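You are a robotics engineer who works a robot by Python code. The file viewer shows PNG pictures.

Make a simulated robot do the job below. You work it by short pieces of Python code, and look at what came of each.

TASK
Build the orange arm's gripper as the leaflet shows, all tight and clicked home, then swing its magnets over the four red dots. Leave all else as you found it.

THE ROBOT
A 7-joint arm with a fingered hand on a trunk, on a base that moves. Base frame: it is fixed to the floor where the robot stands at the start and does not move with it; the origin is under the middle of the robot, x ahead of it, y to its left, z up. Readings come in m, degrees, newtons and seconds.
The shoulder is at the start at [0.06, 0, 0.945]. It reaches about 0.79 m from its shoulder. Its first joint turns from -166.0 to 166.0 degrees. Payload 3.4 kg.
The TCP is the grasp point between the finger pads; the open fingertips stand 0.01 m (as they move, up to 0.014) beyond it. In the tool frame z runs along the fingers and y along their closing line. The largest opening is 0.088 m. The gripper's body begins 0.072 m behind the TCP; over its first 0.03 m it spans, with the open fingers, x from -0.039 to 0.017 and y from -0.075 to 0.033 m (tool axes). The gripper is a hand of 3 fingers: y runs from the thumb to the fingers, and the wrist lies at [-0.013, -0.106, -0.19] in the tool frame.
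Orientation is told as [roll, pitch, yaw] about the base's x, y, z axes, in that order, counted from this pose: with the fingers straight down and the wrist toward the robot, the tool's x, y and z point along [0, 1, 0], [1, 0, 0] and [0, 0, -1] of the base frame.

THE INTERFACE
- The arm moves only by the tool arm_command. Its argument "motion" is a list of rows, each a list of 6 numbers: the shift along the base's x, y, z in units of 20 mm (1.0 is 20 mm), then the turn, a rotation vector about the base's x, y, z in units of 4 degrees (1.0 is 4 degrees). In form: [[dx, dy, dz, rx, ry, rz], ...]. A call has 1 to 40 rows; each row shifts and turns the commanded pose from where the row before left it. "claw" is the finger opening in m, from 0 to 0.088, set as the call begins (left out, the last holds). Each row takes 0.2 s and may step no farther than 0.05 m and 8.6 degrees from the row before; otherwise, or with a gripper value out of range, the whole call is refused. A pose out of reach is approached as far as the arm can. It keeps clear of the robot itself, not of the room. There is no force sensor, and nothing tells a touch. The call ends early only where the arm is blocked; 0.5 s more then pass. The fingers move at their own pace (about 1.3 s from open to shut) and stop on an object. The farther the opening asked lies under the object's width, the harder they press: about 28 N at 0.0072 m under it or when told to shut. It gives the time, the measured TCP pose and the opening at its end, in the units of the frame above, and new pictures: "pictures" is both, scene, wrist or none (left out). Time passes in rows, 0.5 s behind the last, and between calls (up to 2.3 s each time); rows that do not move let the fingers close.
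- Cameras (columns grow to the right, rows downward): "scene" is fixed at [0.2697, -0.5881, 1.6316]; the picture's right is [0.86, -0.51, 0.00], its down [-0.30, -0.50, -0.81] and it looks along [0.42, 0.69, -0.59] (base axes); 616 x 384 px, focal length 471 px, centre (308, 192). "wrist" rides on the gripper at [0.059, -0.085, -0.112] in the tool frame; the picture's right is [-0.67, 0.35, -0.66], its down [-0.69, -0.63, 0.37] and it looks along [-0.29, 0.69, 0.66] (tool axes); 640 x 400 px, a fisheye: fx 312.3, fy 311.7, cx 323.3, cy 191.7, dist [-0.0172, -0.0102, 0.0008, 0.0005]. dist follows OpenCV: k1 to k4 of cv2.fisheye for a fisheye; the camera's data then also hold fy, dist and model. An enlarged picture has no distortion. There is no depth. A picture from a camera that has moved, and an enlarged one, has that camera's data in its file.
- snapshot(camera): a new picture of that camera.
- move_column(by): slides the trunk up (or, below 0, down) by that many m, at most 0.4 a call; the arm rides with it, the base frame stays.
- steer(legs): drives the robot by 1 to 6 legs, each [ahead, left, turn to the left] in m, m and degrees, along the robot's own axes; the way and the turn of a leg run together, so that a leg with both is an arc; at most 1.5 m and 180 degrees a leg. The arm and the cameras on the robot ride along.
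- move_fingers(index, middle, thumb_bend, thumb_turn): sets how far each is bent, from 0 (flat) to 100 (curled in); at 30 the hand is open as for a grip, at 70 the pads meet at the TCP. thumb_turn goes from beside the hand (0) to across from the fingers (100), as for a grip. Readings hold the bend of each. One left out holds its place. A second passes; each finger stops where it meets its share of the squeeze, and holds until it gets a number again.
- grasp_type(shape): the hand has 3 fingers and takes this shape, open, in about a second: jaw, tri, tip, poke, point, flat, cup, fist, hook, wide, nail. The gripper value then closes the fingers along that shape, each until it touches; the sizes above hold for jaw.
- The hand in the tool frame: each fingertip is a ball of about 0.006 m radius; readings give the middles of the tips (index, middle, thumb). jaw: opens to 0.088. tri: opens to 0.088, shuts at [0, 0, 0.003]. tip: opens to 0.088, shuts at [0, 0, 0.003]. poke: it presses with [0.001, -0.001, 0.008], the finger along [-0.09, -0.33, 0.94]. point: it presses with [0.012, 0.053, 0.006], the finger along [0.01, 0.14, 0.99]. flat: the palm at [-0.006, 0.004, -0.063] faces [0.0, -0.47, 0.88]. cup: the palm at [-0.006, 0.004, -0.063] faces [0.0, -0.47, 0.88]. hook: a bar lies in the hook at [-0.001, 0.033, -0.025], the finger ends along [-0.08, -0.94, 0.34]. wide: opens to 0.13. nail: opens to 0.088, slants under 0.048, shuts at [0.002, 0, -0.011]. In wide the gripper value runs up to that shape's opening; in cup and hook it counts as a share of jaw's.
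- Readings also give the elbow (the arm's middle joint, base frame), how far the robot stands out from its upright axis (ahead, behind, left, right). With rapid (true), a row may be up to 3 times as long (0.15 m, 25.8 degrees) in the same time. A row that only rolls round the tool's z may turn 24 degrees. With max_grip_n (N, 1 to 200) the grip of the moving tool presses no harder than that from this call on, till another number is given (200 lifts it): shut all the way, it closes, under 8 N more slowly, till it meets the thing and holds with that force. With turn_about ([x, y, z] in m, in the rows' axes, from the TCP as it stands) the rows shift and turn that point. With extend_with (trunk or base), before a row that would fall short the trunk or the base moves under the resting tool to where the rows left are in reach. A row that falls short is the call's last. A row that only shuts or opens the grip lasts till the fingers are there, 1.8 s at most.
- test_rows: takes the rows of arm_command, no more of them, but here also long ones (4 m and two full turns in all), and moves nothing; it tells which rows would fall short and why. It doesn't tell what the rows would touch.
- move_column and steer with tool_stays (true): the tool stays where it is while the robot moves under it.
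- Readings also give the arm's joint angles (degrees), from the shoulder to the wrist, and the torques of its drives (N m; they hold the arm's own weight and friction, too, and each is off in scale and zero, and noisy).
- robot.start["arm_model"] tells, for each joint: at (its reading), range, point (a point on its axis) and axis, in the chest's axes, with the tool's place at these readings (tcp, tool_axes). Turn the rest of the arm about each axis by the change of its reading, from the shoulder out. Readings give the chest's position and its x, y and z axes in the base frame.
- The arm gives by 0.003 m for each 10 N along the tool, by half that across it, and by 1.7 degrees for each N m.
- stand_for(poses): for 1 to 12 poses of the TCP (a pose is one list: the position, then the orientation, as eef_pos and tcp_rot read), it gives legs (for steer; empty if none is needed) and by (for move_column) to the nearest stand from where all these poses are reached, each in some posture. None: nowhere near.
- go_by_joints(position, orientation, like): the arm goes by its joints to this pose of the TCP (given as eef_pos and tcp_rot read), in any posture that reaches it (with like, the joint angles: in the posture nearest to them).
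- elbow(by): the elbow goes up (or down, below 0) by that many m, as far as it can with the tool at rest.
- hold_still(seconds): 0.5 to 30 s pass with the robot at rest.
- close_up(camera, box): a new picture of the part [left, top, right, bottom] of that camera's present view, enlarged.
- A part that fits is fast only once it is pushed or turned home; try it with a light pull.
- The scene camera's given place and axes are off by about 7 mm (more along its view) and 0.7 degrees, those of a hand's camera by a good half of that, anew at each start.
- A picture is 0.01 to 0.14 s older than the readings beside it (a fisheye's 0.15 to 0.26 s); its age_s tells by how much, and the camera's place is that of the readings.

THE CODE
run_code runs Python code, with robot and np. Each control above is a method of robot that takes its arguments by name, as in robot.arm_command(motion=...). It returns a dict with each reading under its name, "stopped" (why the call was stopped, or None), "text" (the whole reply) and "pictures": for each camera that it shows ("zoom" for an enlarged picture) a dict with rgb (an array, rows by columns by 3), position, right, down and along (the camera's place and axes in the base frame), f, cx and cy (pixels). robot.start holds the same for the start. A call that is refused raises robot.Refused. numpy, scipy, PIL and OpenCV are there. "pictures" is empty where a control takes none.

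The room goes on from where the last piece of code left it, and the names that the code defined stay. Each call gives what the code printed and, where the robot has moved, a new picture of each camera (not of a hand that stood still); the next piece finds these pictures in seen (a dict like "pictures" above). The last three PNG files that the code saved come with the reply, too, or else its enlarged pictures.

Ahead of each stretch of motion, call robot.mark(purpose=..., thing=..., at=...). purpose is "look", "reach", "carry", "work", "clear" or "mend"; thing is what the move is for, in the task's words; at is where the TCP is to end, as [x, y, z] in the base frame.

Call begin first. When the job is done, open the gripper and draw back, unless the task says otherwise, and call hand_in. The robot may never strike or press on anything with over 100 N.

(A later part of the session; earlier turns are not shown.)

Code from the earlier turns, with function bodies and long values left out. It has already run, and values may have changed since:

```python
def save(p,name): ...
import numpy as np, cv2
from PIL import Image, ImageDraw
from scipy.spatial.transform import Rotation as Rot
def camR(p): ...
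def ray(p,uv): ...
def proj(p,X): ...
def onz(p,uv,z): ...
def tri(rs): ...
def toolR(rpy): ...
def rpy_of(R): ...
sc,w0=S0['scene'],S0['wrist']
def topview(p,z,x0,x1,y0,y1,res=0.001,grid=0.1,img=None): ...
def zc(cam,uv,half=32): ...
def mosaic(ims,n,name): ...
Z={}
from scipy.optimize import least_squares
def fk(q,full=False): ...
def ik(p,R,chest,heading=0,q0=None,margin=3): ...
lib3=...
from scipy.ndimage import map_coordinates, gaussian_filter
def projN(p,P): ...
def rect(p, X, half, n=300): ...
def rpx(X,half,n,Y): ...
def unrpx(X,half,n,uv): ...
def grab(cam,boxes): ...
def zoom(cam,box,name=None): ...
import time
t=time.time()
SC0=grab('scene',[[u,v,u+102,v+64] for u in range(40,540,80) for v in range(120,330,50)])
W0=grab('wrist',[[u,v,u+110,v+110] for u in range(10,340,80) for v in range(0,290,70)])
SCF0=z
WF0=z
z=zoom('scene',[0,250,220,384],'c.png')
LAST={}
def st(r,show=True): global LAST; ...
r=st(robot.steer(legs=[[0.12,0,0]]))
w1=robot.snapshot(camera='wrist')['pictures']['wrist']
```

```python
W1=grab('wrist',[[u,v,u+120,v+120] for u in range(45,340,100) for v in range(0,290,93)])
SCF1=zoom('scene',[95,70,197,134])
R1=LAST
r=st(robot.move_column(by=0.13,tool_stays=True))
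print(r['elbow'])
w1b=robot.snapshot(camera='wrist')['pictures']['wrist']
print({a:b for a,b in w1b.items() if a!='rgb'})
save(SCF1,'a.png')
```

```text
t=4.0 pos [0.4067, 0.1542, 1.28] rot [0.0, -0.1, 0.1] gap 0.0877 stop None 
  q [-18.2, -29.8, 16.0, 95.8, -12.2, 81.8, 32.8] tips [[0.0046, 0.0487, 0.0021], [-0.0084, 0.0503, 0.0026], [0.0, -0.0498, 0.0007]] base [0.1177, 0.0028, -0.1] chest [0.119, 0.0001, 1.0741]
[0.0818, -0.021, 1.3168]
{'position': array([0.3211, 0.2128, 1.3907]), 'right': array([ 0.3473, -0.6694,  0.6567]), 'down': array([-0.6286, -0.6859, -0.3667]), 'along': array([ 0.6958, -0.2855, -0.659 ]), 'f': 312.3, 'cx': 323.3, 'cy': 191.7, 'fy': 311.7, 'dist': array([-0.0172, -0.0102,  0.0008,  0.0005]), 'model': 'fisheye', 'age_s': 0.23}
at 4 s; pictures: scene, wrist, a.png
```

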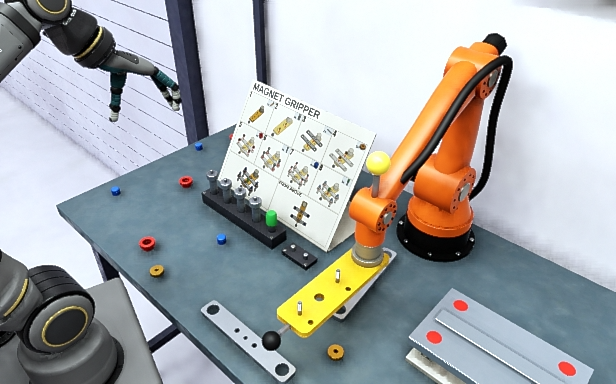

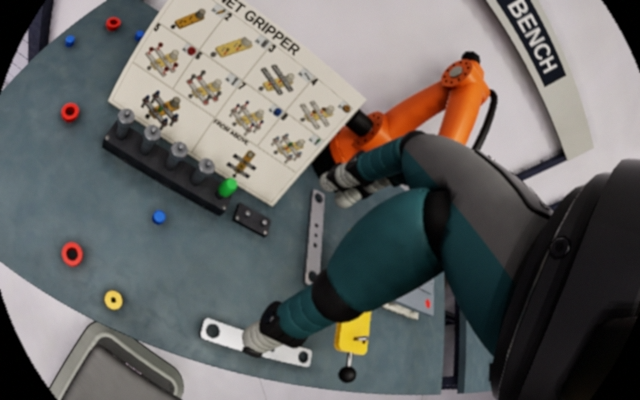

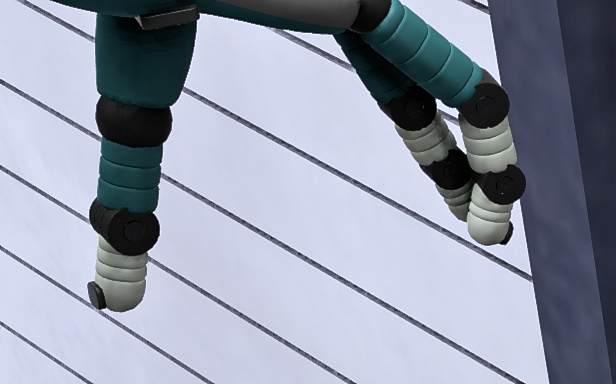

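```python
lib4=r'''
from scipy.spatial.transform import Slerp
def Y(yaw,pitch=0,roll=0): return toolR([roll,pitch,yaw])
def plan(way,p0,Rr0,v=0.2,w=35,blend=0.04,minrows=1):
    P=[np.array(p0,float)]; Rs=[Rr0]
    for x in way:
        if isinstance(x,tuple): P.append(np.array(x[0],float)); Rs.append(x[1])
        else: P.append(np.array(x,float)); Rs.append(Rs[-1])
    P=np.array(P); RR=Rot.from_matrix(np.array(Rs))
    d=np.linalg.norm(np.diff(P,axis=0),axis=1); a=np.degrees((RR[1:]*RR[:-1].inv()).magnitude())
    T=np.r_[0,np.cumsum(np.maximum(np.maximum(d/v,a/w),1e-4))]
    sl=Slerp(T,RR)
    def at(t):
        t=min(max(t,0),T[-1]); p=np.array([np.interp(t,T,P[:,i]) for i in range(3)]); R=sl(t)
        for k in range(1,len(T)-1):
            b=min(blend/v,(T[k]-T[k-1])/2,(T[k+1]-T[k])/2)
            if b>1e-6 and abs(t-T[k])<b:
                s=(t-T[k]+b)/2/b
                A=P[k]+(P[k-1]-P[k])*b/(T[k]-T[k-1]); B=P[k]+(P[k+1]-P[k])*b/(T[k+1]-T[k])
                p=(1-s)**2*A+2*s*(1-s)*P[k]+s*s*B
        return p,R
    L=T[-1]
    if L<0.25: n=max(minrows,int(np.ceil(L/0.12))); wts=np.ones(n)
    else:
        n=max(minrows,int(np.ceil(L/0.2+1.9))); wts=np.ones(n); wts[0]=0.5; wts[-1]=0.25
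        if n>2: wts[-2]=0.6
        if n>5: wts[0]=0.4; wts[1]=0.8
    ts=np.cumsum(wts)/wts.sum()*L
    rows=[]; pp,Rp=P[0],RR[0]
    for t in ts:
        p,R=at(t); rows.append(np.r_[(p-pp)/0.02,np.degrees((R*Rp.inv()).as_rotvec())/4].round(5).tolist()); pp,Rp=p,R
    return rows,P[-1],Rs[-1]
def send(rows,show=True,**kw):
    global CP,CR
    kw={k:v for k,v in kw.items() if v is not None}
    r=robot.arm_command(motion=rows,**kw)
    for x in rows:
        CP=CP+np.array(x[:3])*0.02; CR=Rot.from_rotvec(np.radians(np.array(x[3:])*4)).as_matrix()@CR
    st(r,show)
    if r['stopped']:
        print('STOPPED',r['stopped']); CP=np.array(r['eef_pos']); CR=toolR(r['tcp_rot'])
    if show: print('  cmd',CP,rpy_of(CR).round(2),'meas-cmd mm',((np.array(r['eef_pos'])-CP)*1000).round(1))
    return r
def go(way,claw=None,v=0.2,w=35,blend=0.04,grip=None,pre=0,post=0,test=False,show=True,minrows=1):
    rows,p,R=plan(way,CP,CR,v,w,blend,minrows)
    rows=[[0]*6]*pre+rows+[[0]*6]*post
    if test: print(len(rows),robot.test_rows(motion=rows)['text']); return
    for i in range(0,len(rows),40):
        r=send(rows[i:i+40],show,claw=claw if i==0 else None,max_grip_n=grip if i==0 else None)
        if r['stopped']: break
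    return r
def rel(d,**kw): return go([CP+np.array(d,float)],**kw)
def fingers(claw,grip=None,n=1): return send([[0]*6]*n,claw=claw,max_grip_n=grip)
'''
open('lib4.py','w').write(lib4); exec(lib4)
CP=np.array([0.4074,0.1546,1.2794]); CR=Y(0.1)
go([([0.53,0.125,1.13],Y(8))],test=True)
r=go([([0.53,0.125,1.13],Y(8))],claw=0.03)
R2=r
W2=grab('wrist',[[u,v,u+120,v+120] for u in range(45,440,100) for v in range(0,290,93)])
SCF2=zc('scene',proj(sc,r['eef_pos']),32); save(SCF2,'a.png')
```

```text
7 every row is in reach
fingertips at the last pose, as now bent (base frame): [[0.579, 0.135, 1.128], [0.581, 0.122, 1.127], [0.481, 0.117, 1.129]]
t=6.6 pos [0.5296, 0.1244, 1.1315] rot [-0.1, 0.3, 7.6] gap 0.0295 stop None 
  q [-18.2, -17.8, 2.6, 116.1, -9.9, 46.2, 18.0] tips [[0.0051, 0.02, 0.0033], [-0.0088, 0.0207, 0.004], [-0.0004, -0.0205, 0.0021]] base [0.1177, 0.0028, -0.1] chest [0.1194, 0.0001, 1.074]
  cmd [0.53  0.125 1.13 ] [0. 0. 8.] meas-cmd mm [-0.4 -0.6  1.5]
at 7 s; pictures: scene, wrist, a.png
```

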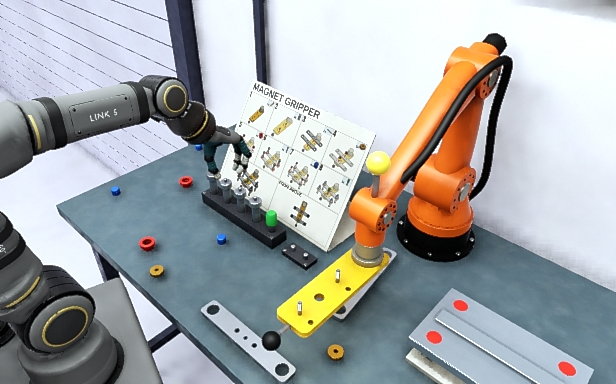

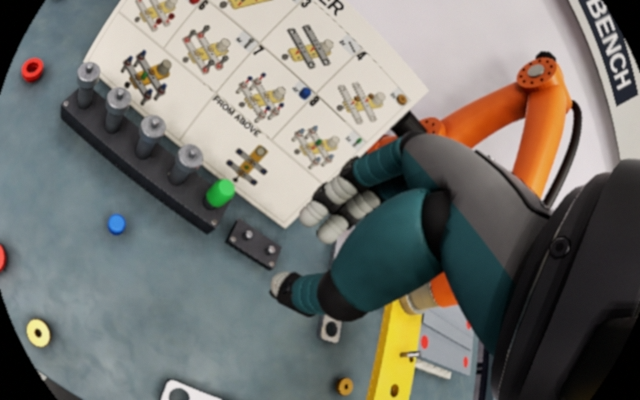

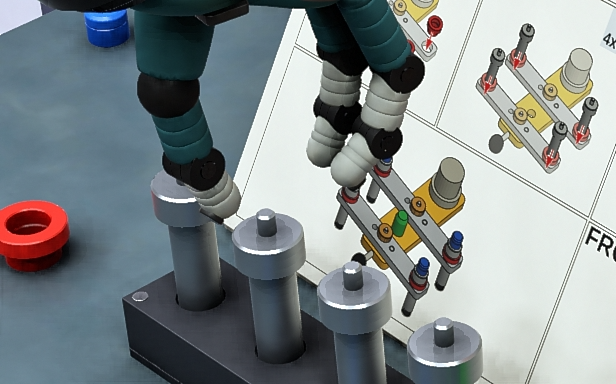

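```python
w2=seen['wrist']
def best(tiles,X,r=0.0):
    b=None
    for p in tiles:
        if (np.array(X)-p['position'])@p['along']<=0: continue
        H,W=p['rgb'].shape[:2]
        uv=projN(p,np.array(X)+np.array([[r,r,0],[r,-r,0],[-r,r,0],[-r,-r,0]]))
        m=min(uv[:,0].min(),uv[:,1].min(),W-uv[:,0].max(),H-uv[:,1].max())/p['f']
        if b is None or m>b[0]: b=(m,p)
    return b[1] if b and b[0]>-0.002 else None
F={}
F['hsL']=(tri([ray(Z['dow'],(173,144)),ray(w2,(234,241))])[0],0.0033)
F['hsR']=(tri([ray(Z['dow'],(374,279)),ray(w2,(272,260))])[0],0.0033)
F['dw1']=(tri([ray(Z['dow'],(252,107)),ray(w2,(248,233))])[0],0.004)
F['dw2']=(tri([ray(Z['dow'],(373,186)),ray(w2,(270,248))])[0],0.004)
F['rsR']=(tri([ray(Z['dow'],(45,20)),ray(w2,(213,222))])[0],0.0033)
F['rsL']=(tri([ray(Z['mag'],(124,177)),ray(w2,(66,103))])[0],0.0033)
F['m1']=(tri([ray(Z['mag'],(169,45)),ray(w2,(88,67))])[0],0.003)
F['m4']=(tri([ray(Z['mag'],(429,205)),ray(w2,(192,153))])[0],0.003)
F['nutA']=(tri([ray(Z['nut'],(352,315)),ray(w2,(38,332))])[0],0.004)
F['nutB']=(tri([ray(sc,(336,349.5)),ray(w2,(346,386))])[0],0.004)
F['b1L']=(tri([ray(sc,(214,311)),ray(w1,(213,330))])[0],0.012)
F['b1R']=(tri([ray(sc,(282,369.5)),ray(w1,(304,356))])[0],0.012)
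F['ph']=(tri([ray(Z['pl1'],(394,116)),ray(w2,(394,391))])[0],0.009)
F['st2']=(tri([ray(Z['pl2'],(268,131)),ray(w2,(403,355))])[0],0.003)
F['redB']=(tri([ray(sc,(185.3,180)),ray(w2,(32,68))])[0],0.009)
F['redA']=(tri([ray(sc,(148,241.5)),ray(w1,(72,253))])[0],0.009)
F['capC']=(tri([ray(Z['cap'],(303,168)),ray(w2,(116,224))])[0],0.009)
for k,v in F.items(): print(k,v)
VIEWS={'S':SC0,'W0':W0,'W1':W1,'W2':W2}
def sheet(keys,name,n=130):
    rows=[]
    for vk,t in VIEWS.items():
        row=[]
        for k in keys:
            X,r=F[k]; half=r+0.012; p=best(t,X,half*0.8)
            im=rect(p,X,half,n) if p else np.zeros((n,n,3),'u1')
            im=np.ascontiguousarray(im); cv2.drawMarker(im,(n//2,n//2),(255,0,255),cv2.MARKER_CROSS,8); cv2.putText(im,k+' '+vk,(2,12),0,0.4,(255,255,0))
            row.append(im)
        rows.append(np.hstack(row))
    Image.fromarray(np.vstack(rows)).save(name)
ks=list(F); sheet(ks[:9],'a.png'); sheet(ks[9:],'b.png')
```

```text
hsL (array([0.6332, 0.1209, 0.8913]), 0.0033)
hsR (array([0.6573, 0.0638, 0.8855]), 0.0033)
dw1 (array([0.6525, 0.1159, 0.8984]), 0.004)
dw2 (array([0.6644, 0.0797, 0.8962]), 0.004)
rsR (array([0.6189, 0.1579, 0.909 ]), 0.0033)
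rsL (array([0.543 , 0.3775, 0.9288]), 0.0033)
m1 (array([0.5635, 0.3643, 0.9939]), 0.003)
m4 (array([0.6144, 0.2276, 0.9795]), 0.003)
nutA (array([0.3675, 0.207 , 0.8916]), 0.004)
nutB (array([ 0.5899, -0.1565,  0.8852]), 0.004)
b1L (array([0.4312, 0.0469, 0.8818]), 0.012)
b1R (array([ 0.4862, -0.1404,  0.8834]), 0.012)
ph (array([ 0.5719, -0.1234,  1.0053]), 0.009)
st2 (array([ 0.6197, -0.1009,  1.0198]), 0.003)
redB (array([0.5198, 0.4497, 0.9332]), 0.009)
redA (array([0.3717, 0.3007, 0.9   ]), 0.009)
capC (array([0.5244, 0.2297, 0.9   ]), 0.009)
at 7 s; pictures: a.png, b.png
```

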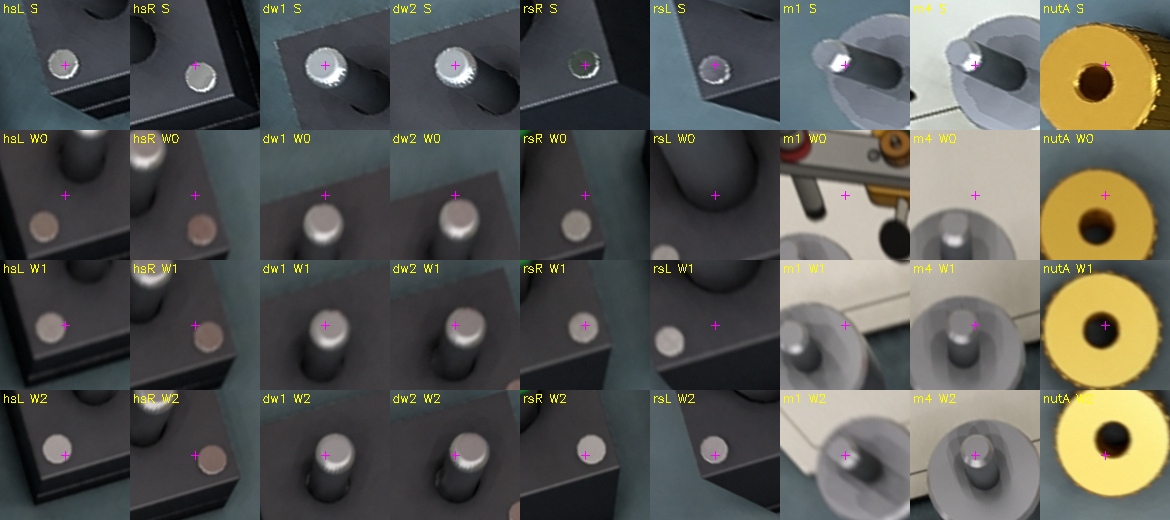

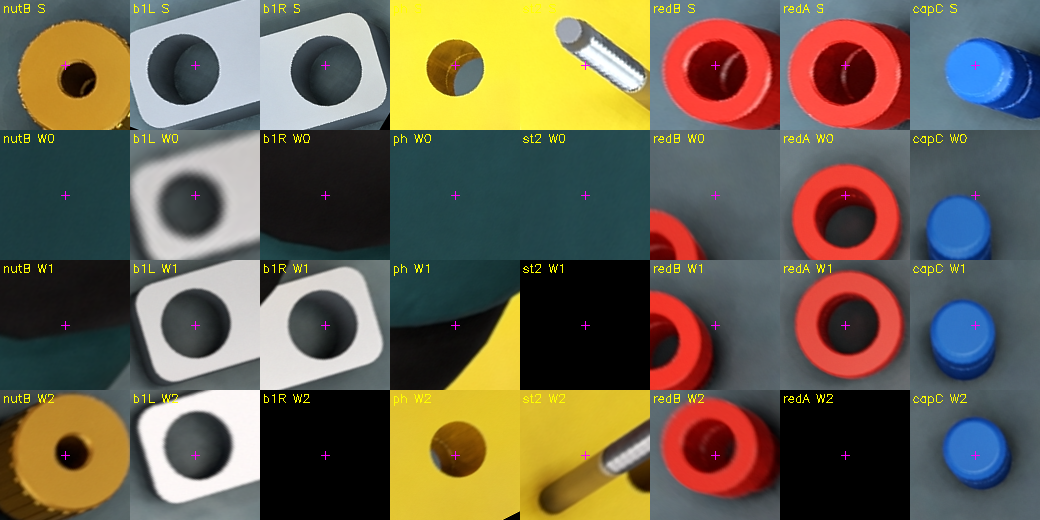

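```python
lib5=r'''
from scipy.optimize import minimize
def best(tiles,X,r=0.0):
    b=None
    for p in tiles:
        if (np.array(X)-p['position'])@p['along']<=0: continue
        H,W=p['rgb'].shape[:2]
        uv=projN(p,np.array(X)+np.array([[r,r,0],[r,-r,0],[-r,r,0],[-r,-r,0]]))
        m=min(uv[:,0].min(),uv[:,1].min(),W-uv[:,0].max(),H-uv[:,1].max())
        s=(1e4+p['f']) if m>0 else m
        if b is None or s>b[0]: b=(s,p)
    return b[1] if b and b[0]>-30 else None
def fitcirc(p,X,r,search=0.0015,dr=0.12,arc=None,n=240,sig=1.2,ret=False):
    X=np.array(X,float); half=r*1.35+search+0.001
    im=rect(p,X,half,n); g=gaussian_filter(im.astype('f4'),(sig,sig,0))
    gy,gx=np.gradient(g,axis=(0,1))
    th=np.linspace(0,2*np.pi,120,endpoint=False) if arc is None else np.radians(np.linspace(arc[0],arc[1],100))
    # angle measured in base frame from +x toward +y
    cs,sn=-np.sin(th),-np.cos(th); k=n/2/half; c0=(n-1)/2
    def score(v):
        u=(v[0]+v[2]*cs).astype('f4')[None]; w=(v[1]+v[2]*sn).astype('f4')[None]
        a=cv2.remap(gx,u,w,cv2.INTER_LINEAR)[0]; b=cv2.remap(gy,u,w,cv2.INTER_LINEAR)[0]
        rad=np.linalg.norm(a*cs[:,None]+b*sn[:,None],axis=1); tan=np.linalg.norm(-a*sn[:,None]+b*cs[:,None],axis=1)
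        return -np.mean(np.sqrt(np.maximum(rad-0.5*tan,0)+0.3))
    S=search*k; cand=[]
    for du in np.arange(-S,S+.1,2.0):
        for dv in np.arange(-S,S+.1,2.0):
            for rr in (np.arange(r*k*(1-dr),r*k*(1+dr)+.01,2.0) if dr else [r*k]):
                cand.append((score([c0+du,c0+dv,rr]),c0+du,c0+dv,rr))
    v=np.array(min(cand)[1:])
    if dr: v=minimize(score,v,method='Nelder-Mead',options=dict(initial_simplex=np.vstack([v,v+np.eye(3)]),xatol=.03)).x
    else:
        v[:2]=minimize(lambda a:score([a[0],a[1],v[2]]),v[:2],method='Nelder-Mead',options=dict(initial_simplex=np.vstack([v[:2],v[:2]+np.eye(2)]),xatol=.03)).x
    C=unrpx(X,half,n,v[:2]); im=np.ascontiguousarray(im)
    for t in range(0,len(th),4): cv2.circle(im,(int(round(v[0]+v[2]*cs[t])),int(round(v[1]+v[2]*sn[t]))),1,(0,255,0),-1)
    cv2.drawMarker(im,(int(round(v[0])),int(round(v[1]))),(255,0,255),cv2.MARKER_CROSS,8)
    return C,v[2]/k,im
def camdir(p,X):
    d=camR(p).T@(np.array(X)-p['position']); return d/np.linalg.norm(d)
'''
open('lib5.py','w').write(lib5); exec(lib5)
picks={'hsL':dict(S=(63,64),W0=(44,227),W1=(51,327),W2=(57,449)),'hsR':dict(S=(201,77),W0=(202,230),W1=(208,336),W2=(212,460)),
'dw1':dict(S=(324,64),W0=(323,222),W1=(329,326),W2=(335,451)),'dw2':dict(S=(454,64),W0=(460,216),W1=(466,325),W2=(470,450)),
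'rsR':dict(S=(584,63),W0=(576,225),W1=(583,327),W2=(591,449)),'rsL':dict(S=(715,69),W0=(665,259),W1=(669,341),W2=(714,449)),
'nutA':dict(S=(1095,82),W0=(1097,227),W1=(1101,330),W2=(1112,440)),'nutB':dict(S=(76,78),W2=(72,452)),
'b1L':dict(S=(183,69),W0=(190,205),W1=(195,323),W2=(198,445)),'b1R':dict(S=(326,70),W1=(322,325)),'ph':dict(S=(455,68),W2=(458,449)),
'redB':dict(S=(717,70),W0=(650,250),W1=(660,343),W2=(711,447)),'redA':dict(S=(843,72),W0=(846,217),W1=(849,324))}
rad=dict(hsL=.0035,hsR=.0035,dw1=.004,dw2=.004,rsR=.0035,rsL=.0035,nutA=.0045,nutB=.0045,b1L=.0128,b1R=.0128,ph=.009,redB=.0095,redA=.0095)
OBS=[]; ims=[]
for k,pk in picks.items():
    X,r=F[k]
    for vk,uv in pk.items():
        u=uv[0]%130; v=uv[1]-130*list(VIEWS).index(vk)
        X1=unrpx(X,r+0.012,130,(u,v)); p=best(VIEWS[vk],X1,rad[k]*1.1)
        C,rr,im=fitcirc(p,X1,rad[k],search=0.002 if k=='redB' else 0.0006)
        OBS.append((k,vk,camdir(p,C),rr)); im=cv2.resize(im,(130,130),interpolation=cv2.INTER_AREA); cv2.putText(im,'%s %s %.1f'%(k,vk,rr*1000),(2,12),0,0.4,(255,255,0)); ims.append(im)
mosaic(ims,9,'a.png')
# fingertips as predicted
def tipsW(r): return np.array(r['eef_pos'])+np.array(r['fingertips'])@toolR(r['tcp_rot']).T
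def drawball(im,p,X,r=0.006,col=(255,0,255)):
    d=X-p['position']; L=np.linalg.norm(d); d/=L; a=np.cross(d,[0,0,1.]); a/=np.linalg.norm(a); b=np.cross(d,a)
    th=np.linspace(0,2*np.pi,36)[:,None]
    for uv in projN(p,X+r*(np.cos(th)*a+np.sin(th)*b)): cv2.circle(im,(int(round(uv[0])),int(round(uv[1]))),1,col,-1)
WF2=zoom('wrist',[255,185,375,305])
o=[]
for p,r in ((SCF1,R1),(SCF2,R2)):
    im=p['rgb'].copy()
    for X in tipsW(r): drawball(im,p,X)
    o.append(im)
mosaic(o,2,'b.png')
o=[]
for p,r in ((WF0,robot.start),(WF2,R2)):
    im=p['rgb'].copy()
    for X in tipsW(r): drawball(im,p,X)
    o.append(im)
mosaic(o,2,'c.png')
```

```text
at 7 s; pictures: a.png, b.png, c.png
```

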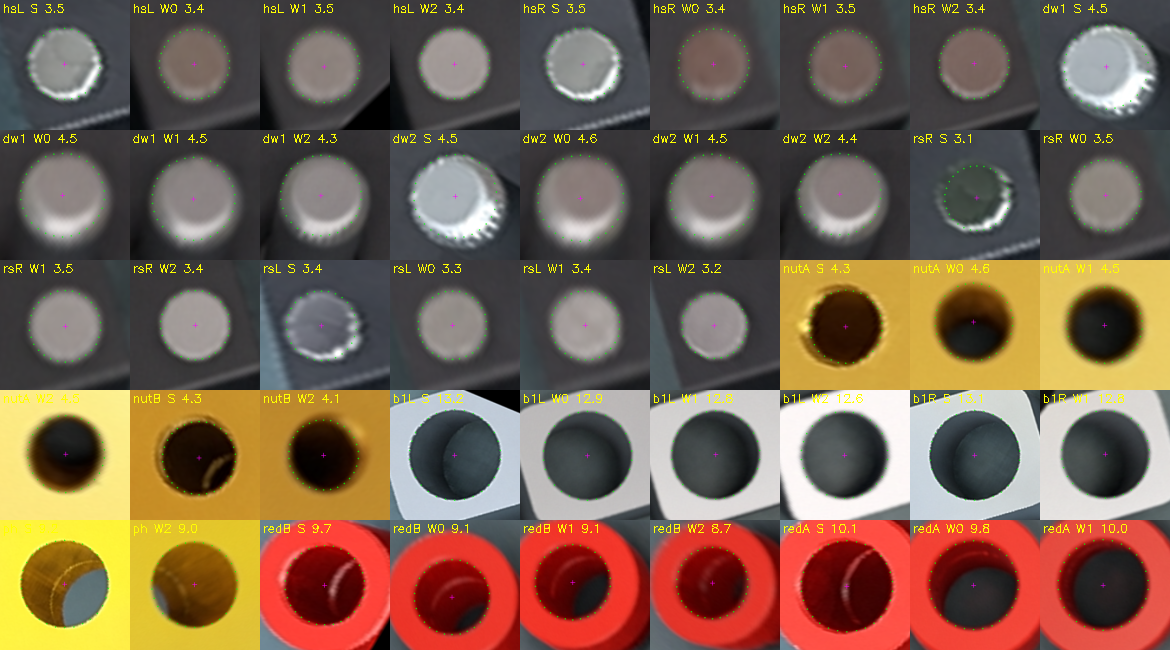

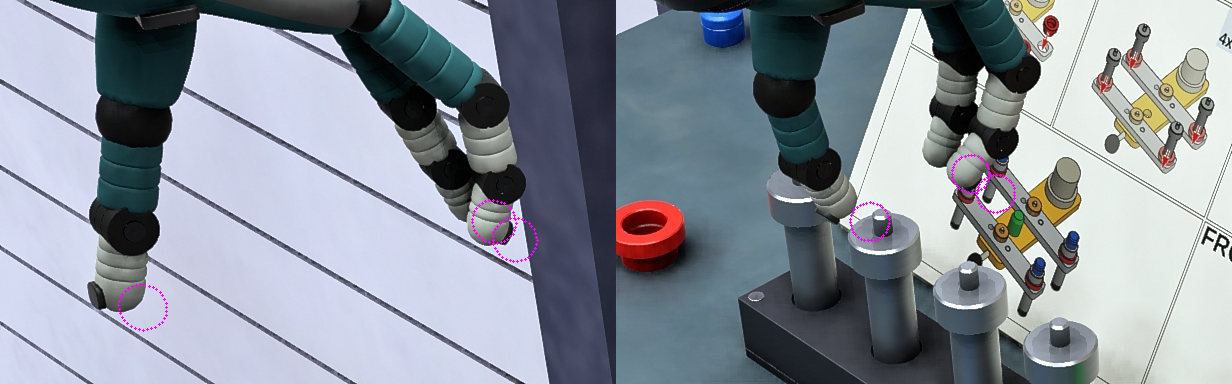

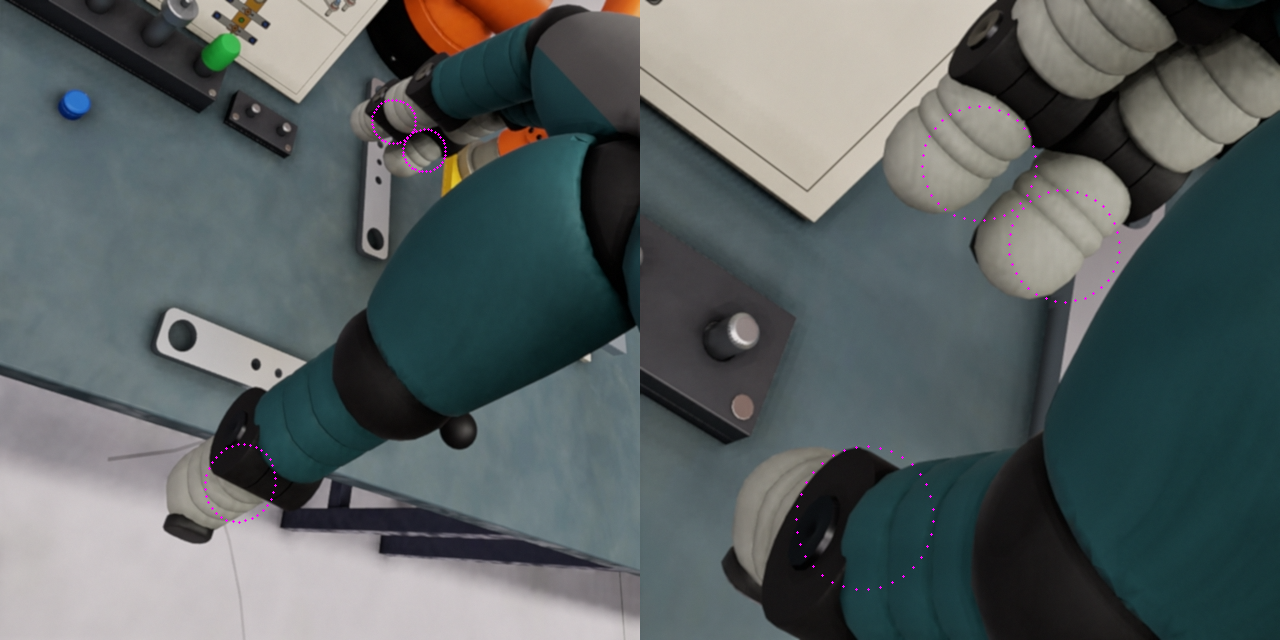

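```python
def toolpose(r): return np.array(r['eef_pos']),toolR(r['tcp_rot'])
def orth(M): U,_,V=np.linalg.svd(M); return U@V
for r,p in ((robot.start,w0),(R1,w1),(R2,w2)):
    t,Rr=toolpose(r); print(Rr.T@(p['position']-t),Rot.from_matrix(Rr.T@orth(camR(p))).as_rotvec(degrees=True))
HE_t=np.mean([toolpose(r)[1].T@(p['position']-toolpose(r)[0]) for r,p in ((robot.start,w0),(R1,w1),(R2,w2))],0)
HE_R=orth(np.mean([toolpose(r)[1].T@orth(camR(p)) for r,p in ((robot.start,w0),(R1,w1),(R2,w2))],0))
def pxdir(p,uv): return camR(p).T@ray(p,uv)[1]
def pose_from_cam(p): 
    Rr=orth(camR(p))@HE_R.T; return np.array(p['position'])-Rr@HE_t,Rr
VP={'W0':(robot.start,w0),'W1':(R1,w1),'W2':(R2,w2)}
TIPW=[(robot.start,0,pxdir(WF0,(372,119))),(robot.start,1,pxdir(WF0,(405,156))),(robot.start,2,pxdir(WF0,(202,492))),
      (R2,0,pxdir(WF2,(299,157))),(R2,1,pxdir(WF2,(390,243))),(R2,2,pxdir(WF2,(163,518)))]
TIPS=[('W1',2,pxdir(SCF1,(120,288))),('W1',1,pxdir(SCF1,(489,223))),('W2',2,pxdir(SCF2,(217,200))),('W2',1,pxdir(SCF2,(351,168))),('W2',0,pxdir(SCF2,(325,148)))]
SC_t=np.array(sc['position']); SC_R=orth(camR(sc))
def rv(v): return Rot.from_rotvec(v).as_matrix()
def BA(verbose=True,sk=1e-5):
    global CAL,VPOSE,FX
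    fk_=sorted(set(o[0] for o in OBS)); vk_=list(VP)
    x0=np.r_[np.zeros(13),np.zeros(6*len(vk_)),np.concatenate([F[k][0] for k in fk_])]
    pc={k:pose_from_cam(VP[k][1]) for k in vk_}; pe={k:toolpose(VP[k][0]) for k in vk_}
    def un(x):
        S=(SC_t+x[:3],SC_R@rv(x[3:6])); H=(HE_t+x[6:9],HE_R@rv(x[9:12]))
        V={k:(pc[k][0]+x[13+6*i:16+6*i],rv(x[16+6*i:19+6*i])@pc[k][1]) for i,k in enumerate(vk_)}
        X=dict(zip(fk_,x[13+6*len(vk_):].reshape(-1,3))); return S,H,V,X
    def e(c,d,s,k=0):
        L=np.linalg.norm(c)
        if k:
            t=np.arccos(d[2])*(1+k); h=d[:2]/np.linalg.norm(d[:2]); d=np.r_[h*np.sin(t),np.cos(t)]
        return np.cross(c/L,d)*L/s
    def f(x,lab=False):
        S,H,V,X=un(x); o=[x[:3]/0.007,x[3:6]/0.01,x[6:9]/0.004,x[9:12]/0.006,x[12:13]/sk]; L=[]
        for k in vk_:
            for t,Rr in (pc[k],pe[k]): o+=[(V[k][0]-t)/0.0005,Rot.from_matrix(V[k][1]@Rr.T).as_rotvec()/0.0015]
        for k,v,d,*_ in OBS:
            s=0.0004 if k[:2] in('dw',) else 0.0002
            if v=='S': c=S[1].T@(X[k]-S[0]); o.append(e(c,d,s))
            else: c=H[1].T@(V[v][1].T@(X[k]-V[v][0])-H[0]); o.append(e(c,d,s,x[12]))
            L.append((k,v,np.linalg.norm(o[-1])*s*1000))
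        for r,i,d in TIPW: o.append(e(H[1].T@(np.array(r['fingertips'][i])-H[0]),d,0.0004,x[12])); L.append(('tipw',i,np.linalg.norm(o[-1])*.4))
        for v,i,d in TIPS: o.append(e(S[1].T@(V[v][0]+V[v][1]@np.array(VP[v][0]['fingertips'][i])-S[0]),d,0.0005)); L.append(('tips'+v,i,np.linalg.norm(o[-1])*.5))
        return L if lab else np.concatenate(o)
    s=least_squares(f,x0,x_scale=0.001,loss='soft_l1',f_scale=2)
    S,H,VPOSE,FX=un(s.x); CAL=(S,H)
    sd=np.sqrt(np.diag(np.linalg.inv(s.jac.T@s.jac)))
    if verbose:
        print('cost',s.cost,'scene dt',s.x[:3]*1000,'dr',np.degrees(s.x[3:6]),'\nhe dt',s.x[6:9]*1000,'dr',np.degrees(s.x[9:12]),'k',s.x[12],'\nsd',sd[:3]*1000,sd[6:9]*1000)
        print([(a,b,round(float(c),2)) for a,b,c in f(s.x,True) if c>0.35])
        for k in vk_: print(k,'vs cam',((VPOSE[k][0]-pc[k][0])*1000).round(1),np.degrees(Rot.from_matrix(VPOSE[k][1]@pc[k][1].T).as_rotvec()).round(2),'vs eef',((VPOSE[k][0]-pe[k][0])*1000).round(1),np.degrees(Rot.from_matrix(VPOSE[k][1]@pe[k][1].T).as_rotvec()).round(2))
        for i,k in enumerate(fk_): print(k,FX[k],(sd[13+6*len(vk_)+3*i:][:3]*1000).round(1))
BA()
BA(sk=0.005)
```

```text
[ 0.0598 -0.0856 -0.1109] [-41.6339  46.8634 130.8811]
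[ 0.0587 -0.0863 -0.1121] [-41.6203  46.8828 130.9859]
[ 0.0594 -0.0849 -0.112 ] [-41.5682  47.0314 130.8041]
cost 47.975725758027195 scene dt [-2.4315 -4.2165 12.467 ] dr [-0.8069  0.712  -0.5806] 
he dt [-2.7855  3.227  -2.1982] dr [-0.1862  0.1155 -0.0091] k 1.0484503541400864e-07 
sd [2.3565 2.2388 2.9735] [0.4876 0.4876 0.5277]
[('tipw', 0, 1.18), ('tipw', 1, 1.35), ('tipw', 2, 1.01), ('tipw', 1, 0.7), ('tipw', 2, 0.97), ('tipsW1', 2, 1.02), ('tipsW1', 1, 0.56), ('tipsW2', 2, 2.02), ('tipsW2', 1, 1.48), ('tipsW2', 0, 1.31)]
W0 vs cam [ 0.7 -0.3  0.3] [-0.02 -0.14 -0.03] vs eef [ 0.6  0.1 -0.4] [-0.06 -0.1  -0.03]
W1 vs cam [0.  0.1 0. ] [0.02 0.01 0.05] vs eef [-0.8 -0.6  0.4] [ 0.04  0.04 -0.03]
W2 vs cam [-0.7  0.2 -0.4] [-0.02  0.09 -0.04] vs eef [0.1 0.6 0. ] [0.01 0.02 0.05]
b1L [0.4364 0.0387 0.8732] [0.9 1.3 0.9]
b1R [ 0.4923 -0.1527  0.8736] [1.2 1.4 1.3]
dw1 [0.6642 0.1075 0.886 ] [1.  1.1 1.1]
dw2 [0.6753 0.0692 0.8861] [1.1 1.1 1.1]
hsL [0.6467 0.1163 0.8748] [1.  1.1 1. ]
hsR [0.6655 0.052  0.8749] [1.  1.1 1. ]
nutA [0.3703 0.2037 0.8752] [0.9 1.4 1. ]
nutB [ 0.5964 -0.1723  0.8764] [1.3 1.4 1.4]
ph [ 0.5786 -0.1353  1.0017] [1.1 1.  1.2]
redA [0.3769 0.2995 0.8797] [0.9 1.4 1.2]
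redB [0.5412 0.4973 0.879 ] [1.3 1.3 1.8]
rsL [0.5595 0.3979 0.8935] [1.1 1.2 1.4]
rsR [0.6311 0.1519 0.8944] [0.9 1.  0.9]
cost 45.79505303364695 scene dt [-2.2827 -6.5955 12.9508] dr [-0.775   0.648  -0.5526] 
he dt [-3.1831  4.0246 -1.2556] dr [-0.1857  0.1399 -0.0208] k 0.0041523820758653665 
sd [2.3326 2.5061 2.9744] [0.5162 0.5967 0.6865]
[('tipw', 0, 1.06), ('tipw', 1, 1.43), ('tipw', 2, 0.78), ('tipw', 1, 0.69), ('tipw', 2, 0.89), ('tipsW1', 2, 0.7), ('tipsW1', 1, 0.42), ('tipsW2', 2, 2.09), ('tipsW2', 1, 1.39), ('tipsW2', 0, 1.21)]
W0 vs cam [ 0.7 -0.4  0.3] [-0.02 -0.13 -0.04] vs eef [ 0.6  0.1 -0.5] [-0.06 -0.09 -0.04]
W1 vs cam [0.  0.1 0. ] [0.01 0.   0.06] vs eef [-0.8 -0.6  0.4] [ 0.03  0.03 -0.03]
W2 vs cam [-0.7  0.2 -0.4] [-0.01  0.09 -0.04] vs eef [0.1 0.6 0. ] [0.02 0.03 0.05]
b1L [0.436  0.0384 0.8728] [0.9 1.3 0.9]
b1R [ 0.4919 -0.1535  0.8733] [1.2 1.4 1.3]
dw1 [0.6642 0.1074 0.8856] [1.  1.1 1.1]
dw2 [0.6753 0.0689 0.8858] [1.1 1.1 1.1]
hsL [0.6467 0.1162 0.8745] [1.  1.1 1. ]
hsR [0.6655 0.0517 0.8746] [1.  1.1 1. ]
nutA [0.3697 0.2038 0.875 ] [0.9 1.4 1. ]
nutB [ 0.5961 -0.1732  0.8762] [1.3 1.4 1.4]
ph [ 0.5786 -0.1361  1.0014] [1.1 1.1 1.2]
redA [0.3762 0.2997 0.8795] [1.  1.4 1.2]
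redB [0.5406 0.4982 0.8788] [1.4 1.4 1.8]
rsL [0.5592 0.3984 0.8933] [1.1 1.2 1.4]
rsR [0.631  0.1518 0.8941] [0.9 1.  0.9]
at 7 s; pictures: none, as the robot has not moved
```

```python
BA(False)
Rg=Y(16)
g=np.array([0.6642,0.1075,0.918])-Rg@np.array([-0.002,0.0006,0])
r=go([(g+[-0.012,0,0.05],Rg),(g,Rg)],claw=0.024)
R3=r
w3=robot.snapshot(camera='wrist')['pictures']['wrist']
def fixS(p):
    q=dict(p); S=CAL[0]; q['position']=S[0]; q['right'],q['down'],q['along']=S[1].T; return q
def fixW(p,pose):
    q=dict(p); H=CAL[1]; q['position']=pose[0]+pose[1]@H[0]; q['right'],q['down'],q['along']=(pose[1]@H[1]).T; return q
def avgpose(r,p):
    a,b=toolpose(r),pose_from_cam(p); return (a[0]+b[0])/2,orth(a[1]+b[1])
def zat(cam,X,half,pose=None):
    base=fixS(sc) if cam=='scene' else fixW(w0,pose)
    uv=proj(base,X); L=np.linalg.norm(np.array(X)-base['position']); h=max(half/L*base['f'],12)
    z=zc(cam,uv,h)
    return z
P3=avgpose(r,w3)
a=zat('scene',[0.665,0.1,0.9],0.05); b=zat('wrist',[0.665,0.1,0.9],0.045,P3)
save(a,'a.png'); save(b,'b.png')
```

```text
t=8.9 pos [0.664, 0.1078, 0.9177] rot [-0.1, -0.1, 15.8] gap 0.0216 stop None 
  q [-7.3, 25.0, 2.9, 108.3, 14.6, 10.0, -19.9] tips [[0.0051, 0.0171, 0.003], [-0.0091, 0.0183, 0.0032], [-0.0004, -0.0175, 0.003]] base [0.1177, 0.0028, -0.1] chest [0.1212, 0.0007, 1.074]
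  cmd [0.6631 0.1093 0.918 ] [ 0.  0. 16.] meas-cmd mm [ 0.9 -1.5 -0.3]
at 9 s; pictures: scene, wrist, a.png, b.png
```

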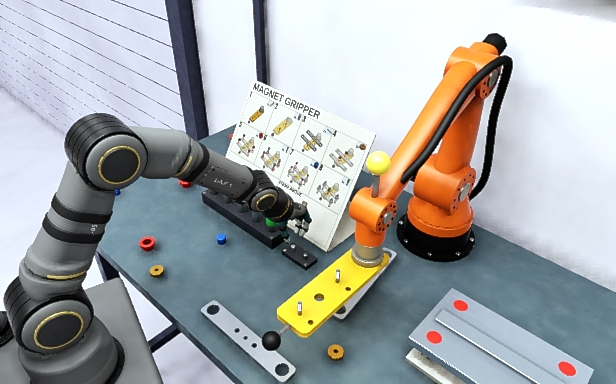

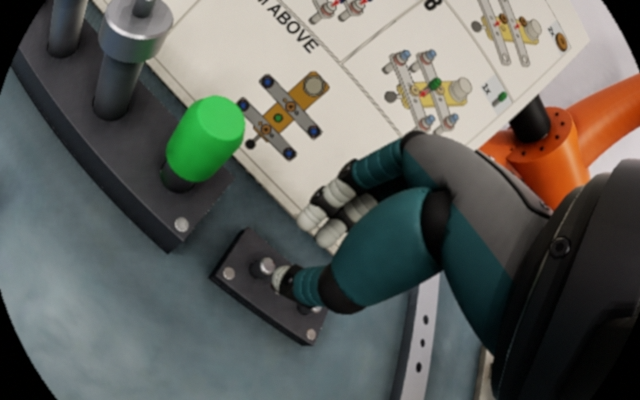

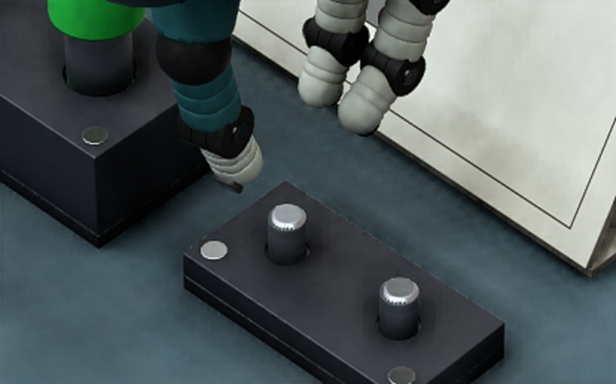

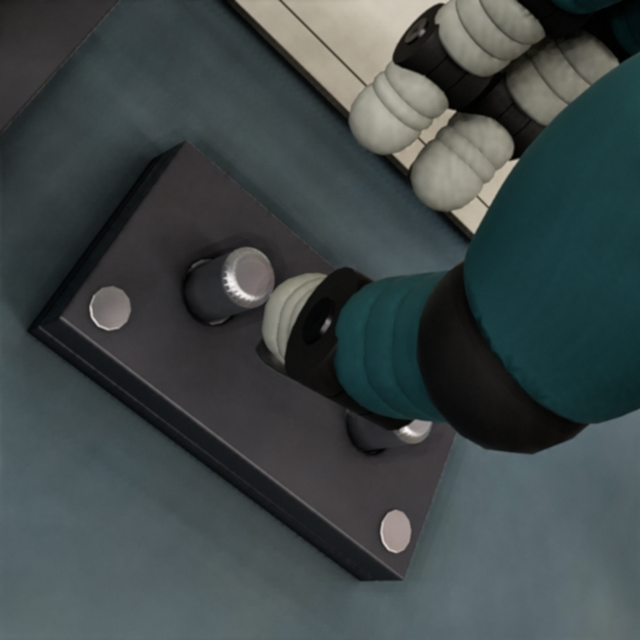

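```python
def fitball(p,X,r=0.006,arc=(150,330),search=0.002,dr=0.12,n=240):
    # circle in the plane normal to the ray; arc in picture angles (0=right, 90=up)
    X=np.array(X,float); d=X-p['position']; L=np.linalg.norm(d); d/=L
    a=p['right']-d*(p['right']@d); a/=np.linalg.norm(a); b=np.cross(d,a)   # a right, b down
    M=np.array([-b,-a,-d])  # fake frame: x up, y left, z toward the camera
    q=dict(p); q['position']=M@(p['position']-X)
    for k in ('right','down','along'): q[k]=M@p[k]
    C,rr,im=fitcirc(q,[0,0,0],r,search,dr,arc=(arc[0]-90,arc[1]-90),n=n)
    return X+M.T@C,rr,im
VP['W3']=(R3,w3)
ims=[]
bw=fixW(b,P3); bs=fixS(a)
for k in ['hsL','hsR','rsR']:
    z=fixW(zat('wrist',FX[k],0.02,P3),P3)
    C,rr,im=fitcirc(z,FX[k],rad[k],search=0.003); OBS.append((k,'W3',camdir(z,C),rr)); ims.append(im); print(k,(C-FX[k])*1000,rr)
T=P3[0]+np.array(R3['fingertips'])@P3[1].T
TB={}
for i,arc in enumerate([(150,320),(150,310),(90,200)]):
    C,rr,im=fitball(bw,T[i],arc=arc,search=0.003); ims.append(im); print('w',i,(C-T[i])*1000,rr); TB[i]=[C]
for i,arc in enumerate([(170,350),(160,330),(-80,30)]):
    C,rr,im=fitball(bs,T[i],arc=arc,search=0.003); ims.append(im); print('s',i,(C-T[i])*1000,rr); TB[i].append(C)
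mosaic(ims,5,'a.png')
```

```text
hsL [-2.149   0.0469  0.    ] 0.003366562143527857
hsR [-2.6139  1.162   0.    ] 0.0033834036496609805
rsR [-2.0511 -0.5648  0.    ] 0.00336930256174186
w 0 [-0.0351  0.1138 -0.055 ] 0.005762249684036222
w 1 [-0.594  -0.398  -0.4639] 0.005722847816684385
w 2 [-0.4885  0.6022 -0.5196] 0.006427422431248385
s 0 [1.1848 0.3394 0.9997] 0.00596116297662629
s 1 [0.755  0.7632 1.1606] 0.0062782332917949565
s 2 [0.9024 0.5987 1.0412] 0.005559589241005561
at 9 s; pictures: a.png
```

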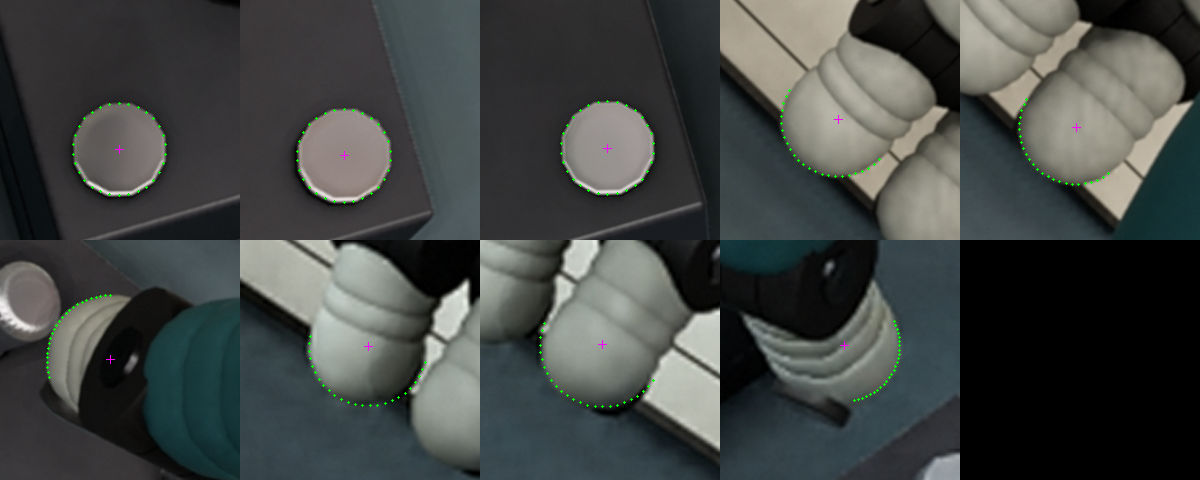

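```python
TIPW=[(R3,i,camdir(bw,TB[i][0])) for i in (0,1)]
TIPS=[('W3',i,camdir(bs,TB[i][1])) for i in (0,1)]
ims=[]
for v,p,arcs in (('W0',WF0,[(130,290),(150,310)]),('W2',WF2,[(150,320),(150,310)])):
    q=fixW(p,VPOSE[v]); r=VP[v][0]; T=VPOSE[v][0]+np.array(r['fingertips'])@VPOSE[v][1].T
    for i,arc in enumerate(arcs):
        C,rr,im=fitball(q,T[i],r=0.0059,arc=arc,search=0.002,dr=0.04); ims.append(im); print(v,i,(C-T[i])*1000,rr); TIPW.append((r,i,camdir(q,C)))
for v,p,arcs in (('W0',SCF0,{1:(170,310),2:(250,370)}),('W1',SCF1,{1:(170,310),2:(250,370)}),('W2',SCF2,{0:(170,330),1:(150,310)})):
    q=fixS(p); r=VP[v][0]; T=VPOSE[v][0]+np.array(r['fingertips'])@VPOSE[v][1].T
    for i,arc in arcs.items():
        C,rr,im=fitball(q,T[i],r=0.0059,arc=arc,search=0.003,dr=0.04); ims.append(im); print('S',v,i,(C-T[i])*1000,rr); TIPS.append((v,i,camdir(q,C)))
mosaic(ims,5,'a.png')
BA()
```

```text
W0 0 [ 0.1418  0.7148 -0.1595] 0.005685925361913359
W0 1 [-1.0823 -0.6683 -0.8659] 0.005652360955122385
W2 0 [0.2696 0.1603 0.1956] 0.005764638162765227
W2 1 [ 0.1879 -0.4602  0.3745] 0.005767775666347368
S W0 1 [-0.7502 -0.176  -0.4964] 0.0056187196296108655
S W0 2 [0.0547 0.1444 0.2901] 0.006832293274522374
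S W1 1 [-0.6712 -0.3974 -1.1465] 0.005352260788336828
S W1 2 [0.1224 0.0106 0.0519] 0.007022427630355618
S W2 0 [-0.3427  0.3047  0.2411] 0.005226893029444464
S W2 1 [0.0912 0.5532 0.8118] 0.005812311554442324
cost 43.52654545210275 scene dt [-1.6495 -7.0907 12.5785] dr [-0.8168  0.6007 -0.366 ] 
he dt [-2.5372  3.4363 -3.0828] dr [-0.3272  0.0177  0.0238] k 5.055350404916127e-08 
sd [2.3669 1.6197 2.2   ] [0.3162 0.4011 0.4119]
[('tipw', 1, 0.66), ('tipw', 0, 0.79), ('tipw', 1, 1.35), ('tipw', 0, 0.61), ('tipw', 1, 0.81), ('tipsW3', 0, 0.48), ('tipsW3', 1, 0.58), ('tipsW0', 1, 0.6), ('tipsW0', 2, 0.73), ('tipsW1', 1, 1.43), ('tipsW1', 2, 0.45), ('tipsW2', 1, 0.9)]
W0 vs cam [ 0.4 -0.3  0.5] [-0.   -0.11 -0.04] vs eef [ 0.4  0.2 -0.2] [-0.04 -0.08 -0.04]
W1 vs cam [-0.1  0.2  0. ] [0.01 0.04 0.05] vs eef [-0.9 -0.6  0.4] [ 0.03  0.07 -0.03]
W2 vs cam [-1.   0.1 -1. ] [-0.    0.12 -0.03] vs eef [-0.2  0.4 -0.6] [0.02 0.06 0.06]
W3 vs cam [ 0.5 -0.2 -0. ] [ 0.01 -0.01 -0.11] vs eef [0.5 0.2 0.6] [-0.02 -0.01  0.1 ]
b1L [0.435  0.0387 0.8723] [0.5 0.9 0.6]
b1R [ 0.4909 -0.1534  0.8724] [0.9 0.9 1. ]
dw1 [0.6635 0.1073 0.8845] [0.6 0.5 0.7]
dw2 [0.6746 0.0689 0.8846] [0.6 0.5 0.7]
hsL [0.6459 0.1162 0.8734] [0.5 0.5 0.6]
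hsR [0.6647 0.0517 0.8733] [0.5 0.5 0.6]
nutA [0.3689 0.2042 0.8748] [0.6 1.1 0.6]
nutB [ 0.5952 -0.1732  0.875 ] [0.9 0.7 1. ]
ph [ 0.5779 -0.1363  1.0005] [0.8 0.6 0.8]
redA [0.3757 0.3002 0.8794] [0.7 1.1 0.8]
redB [0.5404 0.4978 0.8788] [1.3 0.9 1.3]
rsL [0.5588 0.3984 0.893 ] [1.  0.7 1. ]
rsR [0.6304 0.1518 0.8931] [0.5 0.5 0.6]
at 9 s; pictures: a.png
```

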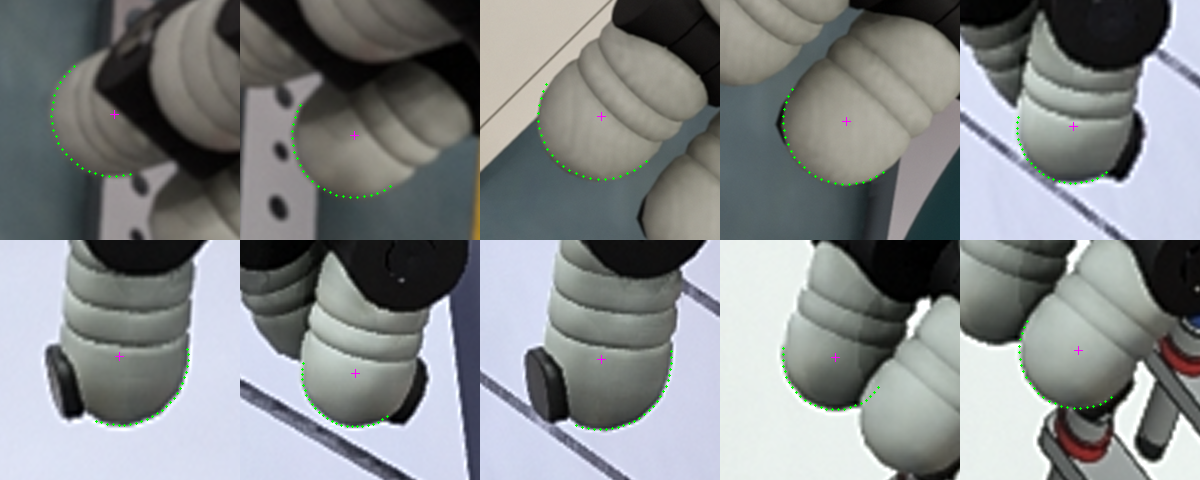

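```python
P3=VPOSE['W3']
zw=fixW(zat('wrist',FX['dw1'],0.012,P3),P3); zs=fixS(zat('scene',FX['dw1'],0.02))
ims=[]
for rr0,zz in ((0.0038,0.8852),(0.005,0.884)):
    X=np.r_[FX['dw1'][:2],zz]
    Cw,r1,i1=fitcirc(zw,X,rr0,0.001); Cs,r2,i2=fitcirc(zs,X,rr0,0.001); ims+=[i1,i2]
    print(Cw,r1,Cs,r2,tri([ray(zw,proj(zw,Cw)),ray(zs,proj(zs,Cs))]))
mosaic(ims,4,'a.png'); save(zw,'b.png')
print(P3[0],rpy_of(P3[1]))
```

```text
[0.6635 0.107  0.8852] 0.003774307408760835 [0.6633 0.1076 0.8852] 0.0036937113980092594 (array([0.663 , 0.1071, 0.8858]), [5.771497951762555e-05, 5.771497951769546e-05])
[0.6629 0.1068 0.884 ] 0.005013512326777272 [0.6638 0.1075 0.884 ] 0.004618432102013356 (array([0.6632, 0.1069, 0.8844]), [0.00039909558379124557, 0.00039909558379116566])
[0.6645 0.108  0.9183] [-0.1277 -0.1061 15.903 ]
at 9 s; pictures: a.png, b.png
```

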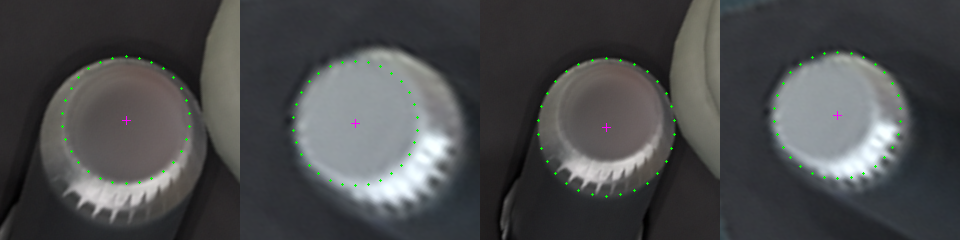

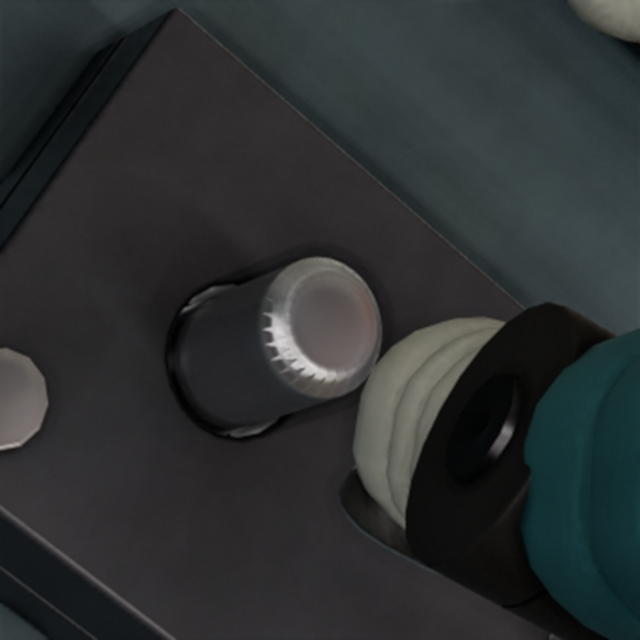

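```python
def now():
    w=robot.snapshot(camera='wrist')['pictures']['wrist']; return avgpose(LAST,w)
tgt=np.array([0.6632,0.1071,0.8845])-P3[1]@np.array([-0.002,0.0003,0])
print(tgt-P3[0])
r=rel(tgt-P3[0],v=0.06)
P=now(); print(P[0],tgt)
def both(X,hs=0.04,hw=0.03,P=None,name='a.png'):
    P=now() if P is None else P
    zs=fixS(zat('scene',X,hs)); zw=fixW(zat('wrist',X,hw,P),P)
    if name: Image.fromarray(np.hstack([cv2.resize(zs['rgb'],(770,480),interpolation=cv2.INTER_CUBIC),cv2.resize(zw['rgb'],(480,480),interpolation=cv2.INTER_AREA)])).save(name)
    return zs,zw
zs,zw=both([0.6632,0.1071,0.883],0.03,0.03,P)
```

```text
[-0.0021  0.001  -0.0338]
t=10.6 pos [0.6614, 0.1101, 0.8836] rot [-0.1, -0.2, 15.8] gap 0.0216 stop None 
  q [-5.0, 29.4, 5.8, 109.4, 14.9, 4.5, -21.3] tips [[0.0051, 0.0171, 0.003], [-0.0091, 0.0183, 0.0032], [-0.0004, -0.0175, 0.003]] base [0.1177, 0.0028, -0.1] chest [0.1212, 0.0007, 1.074]
  cmd [0.661  0.1102 0.8842] [ 0.  0. 16.] meas-cmd mm [ 0.4 -0.1 -0.6]
[0.6617 0.1101 0.884 ] [0.6624 0.1089 0.8845]
at 11 s; pictures: scene, wrist, a.png
```

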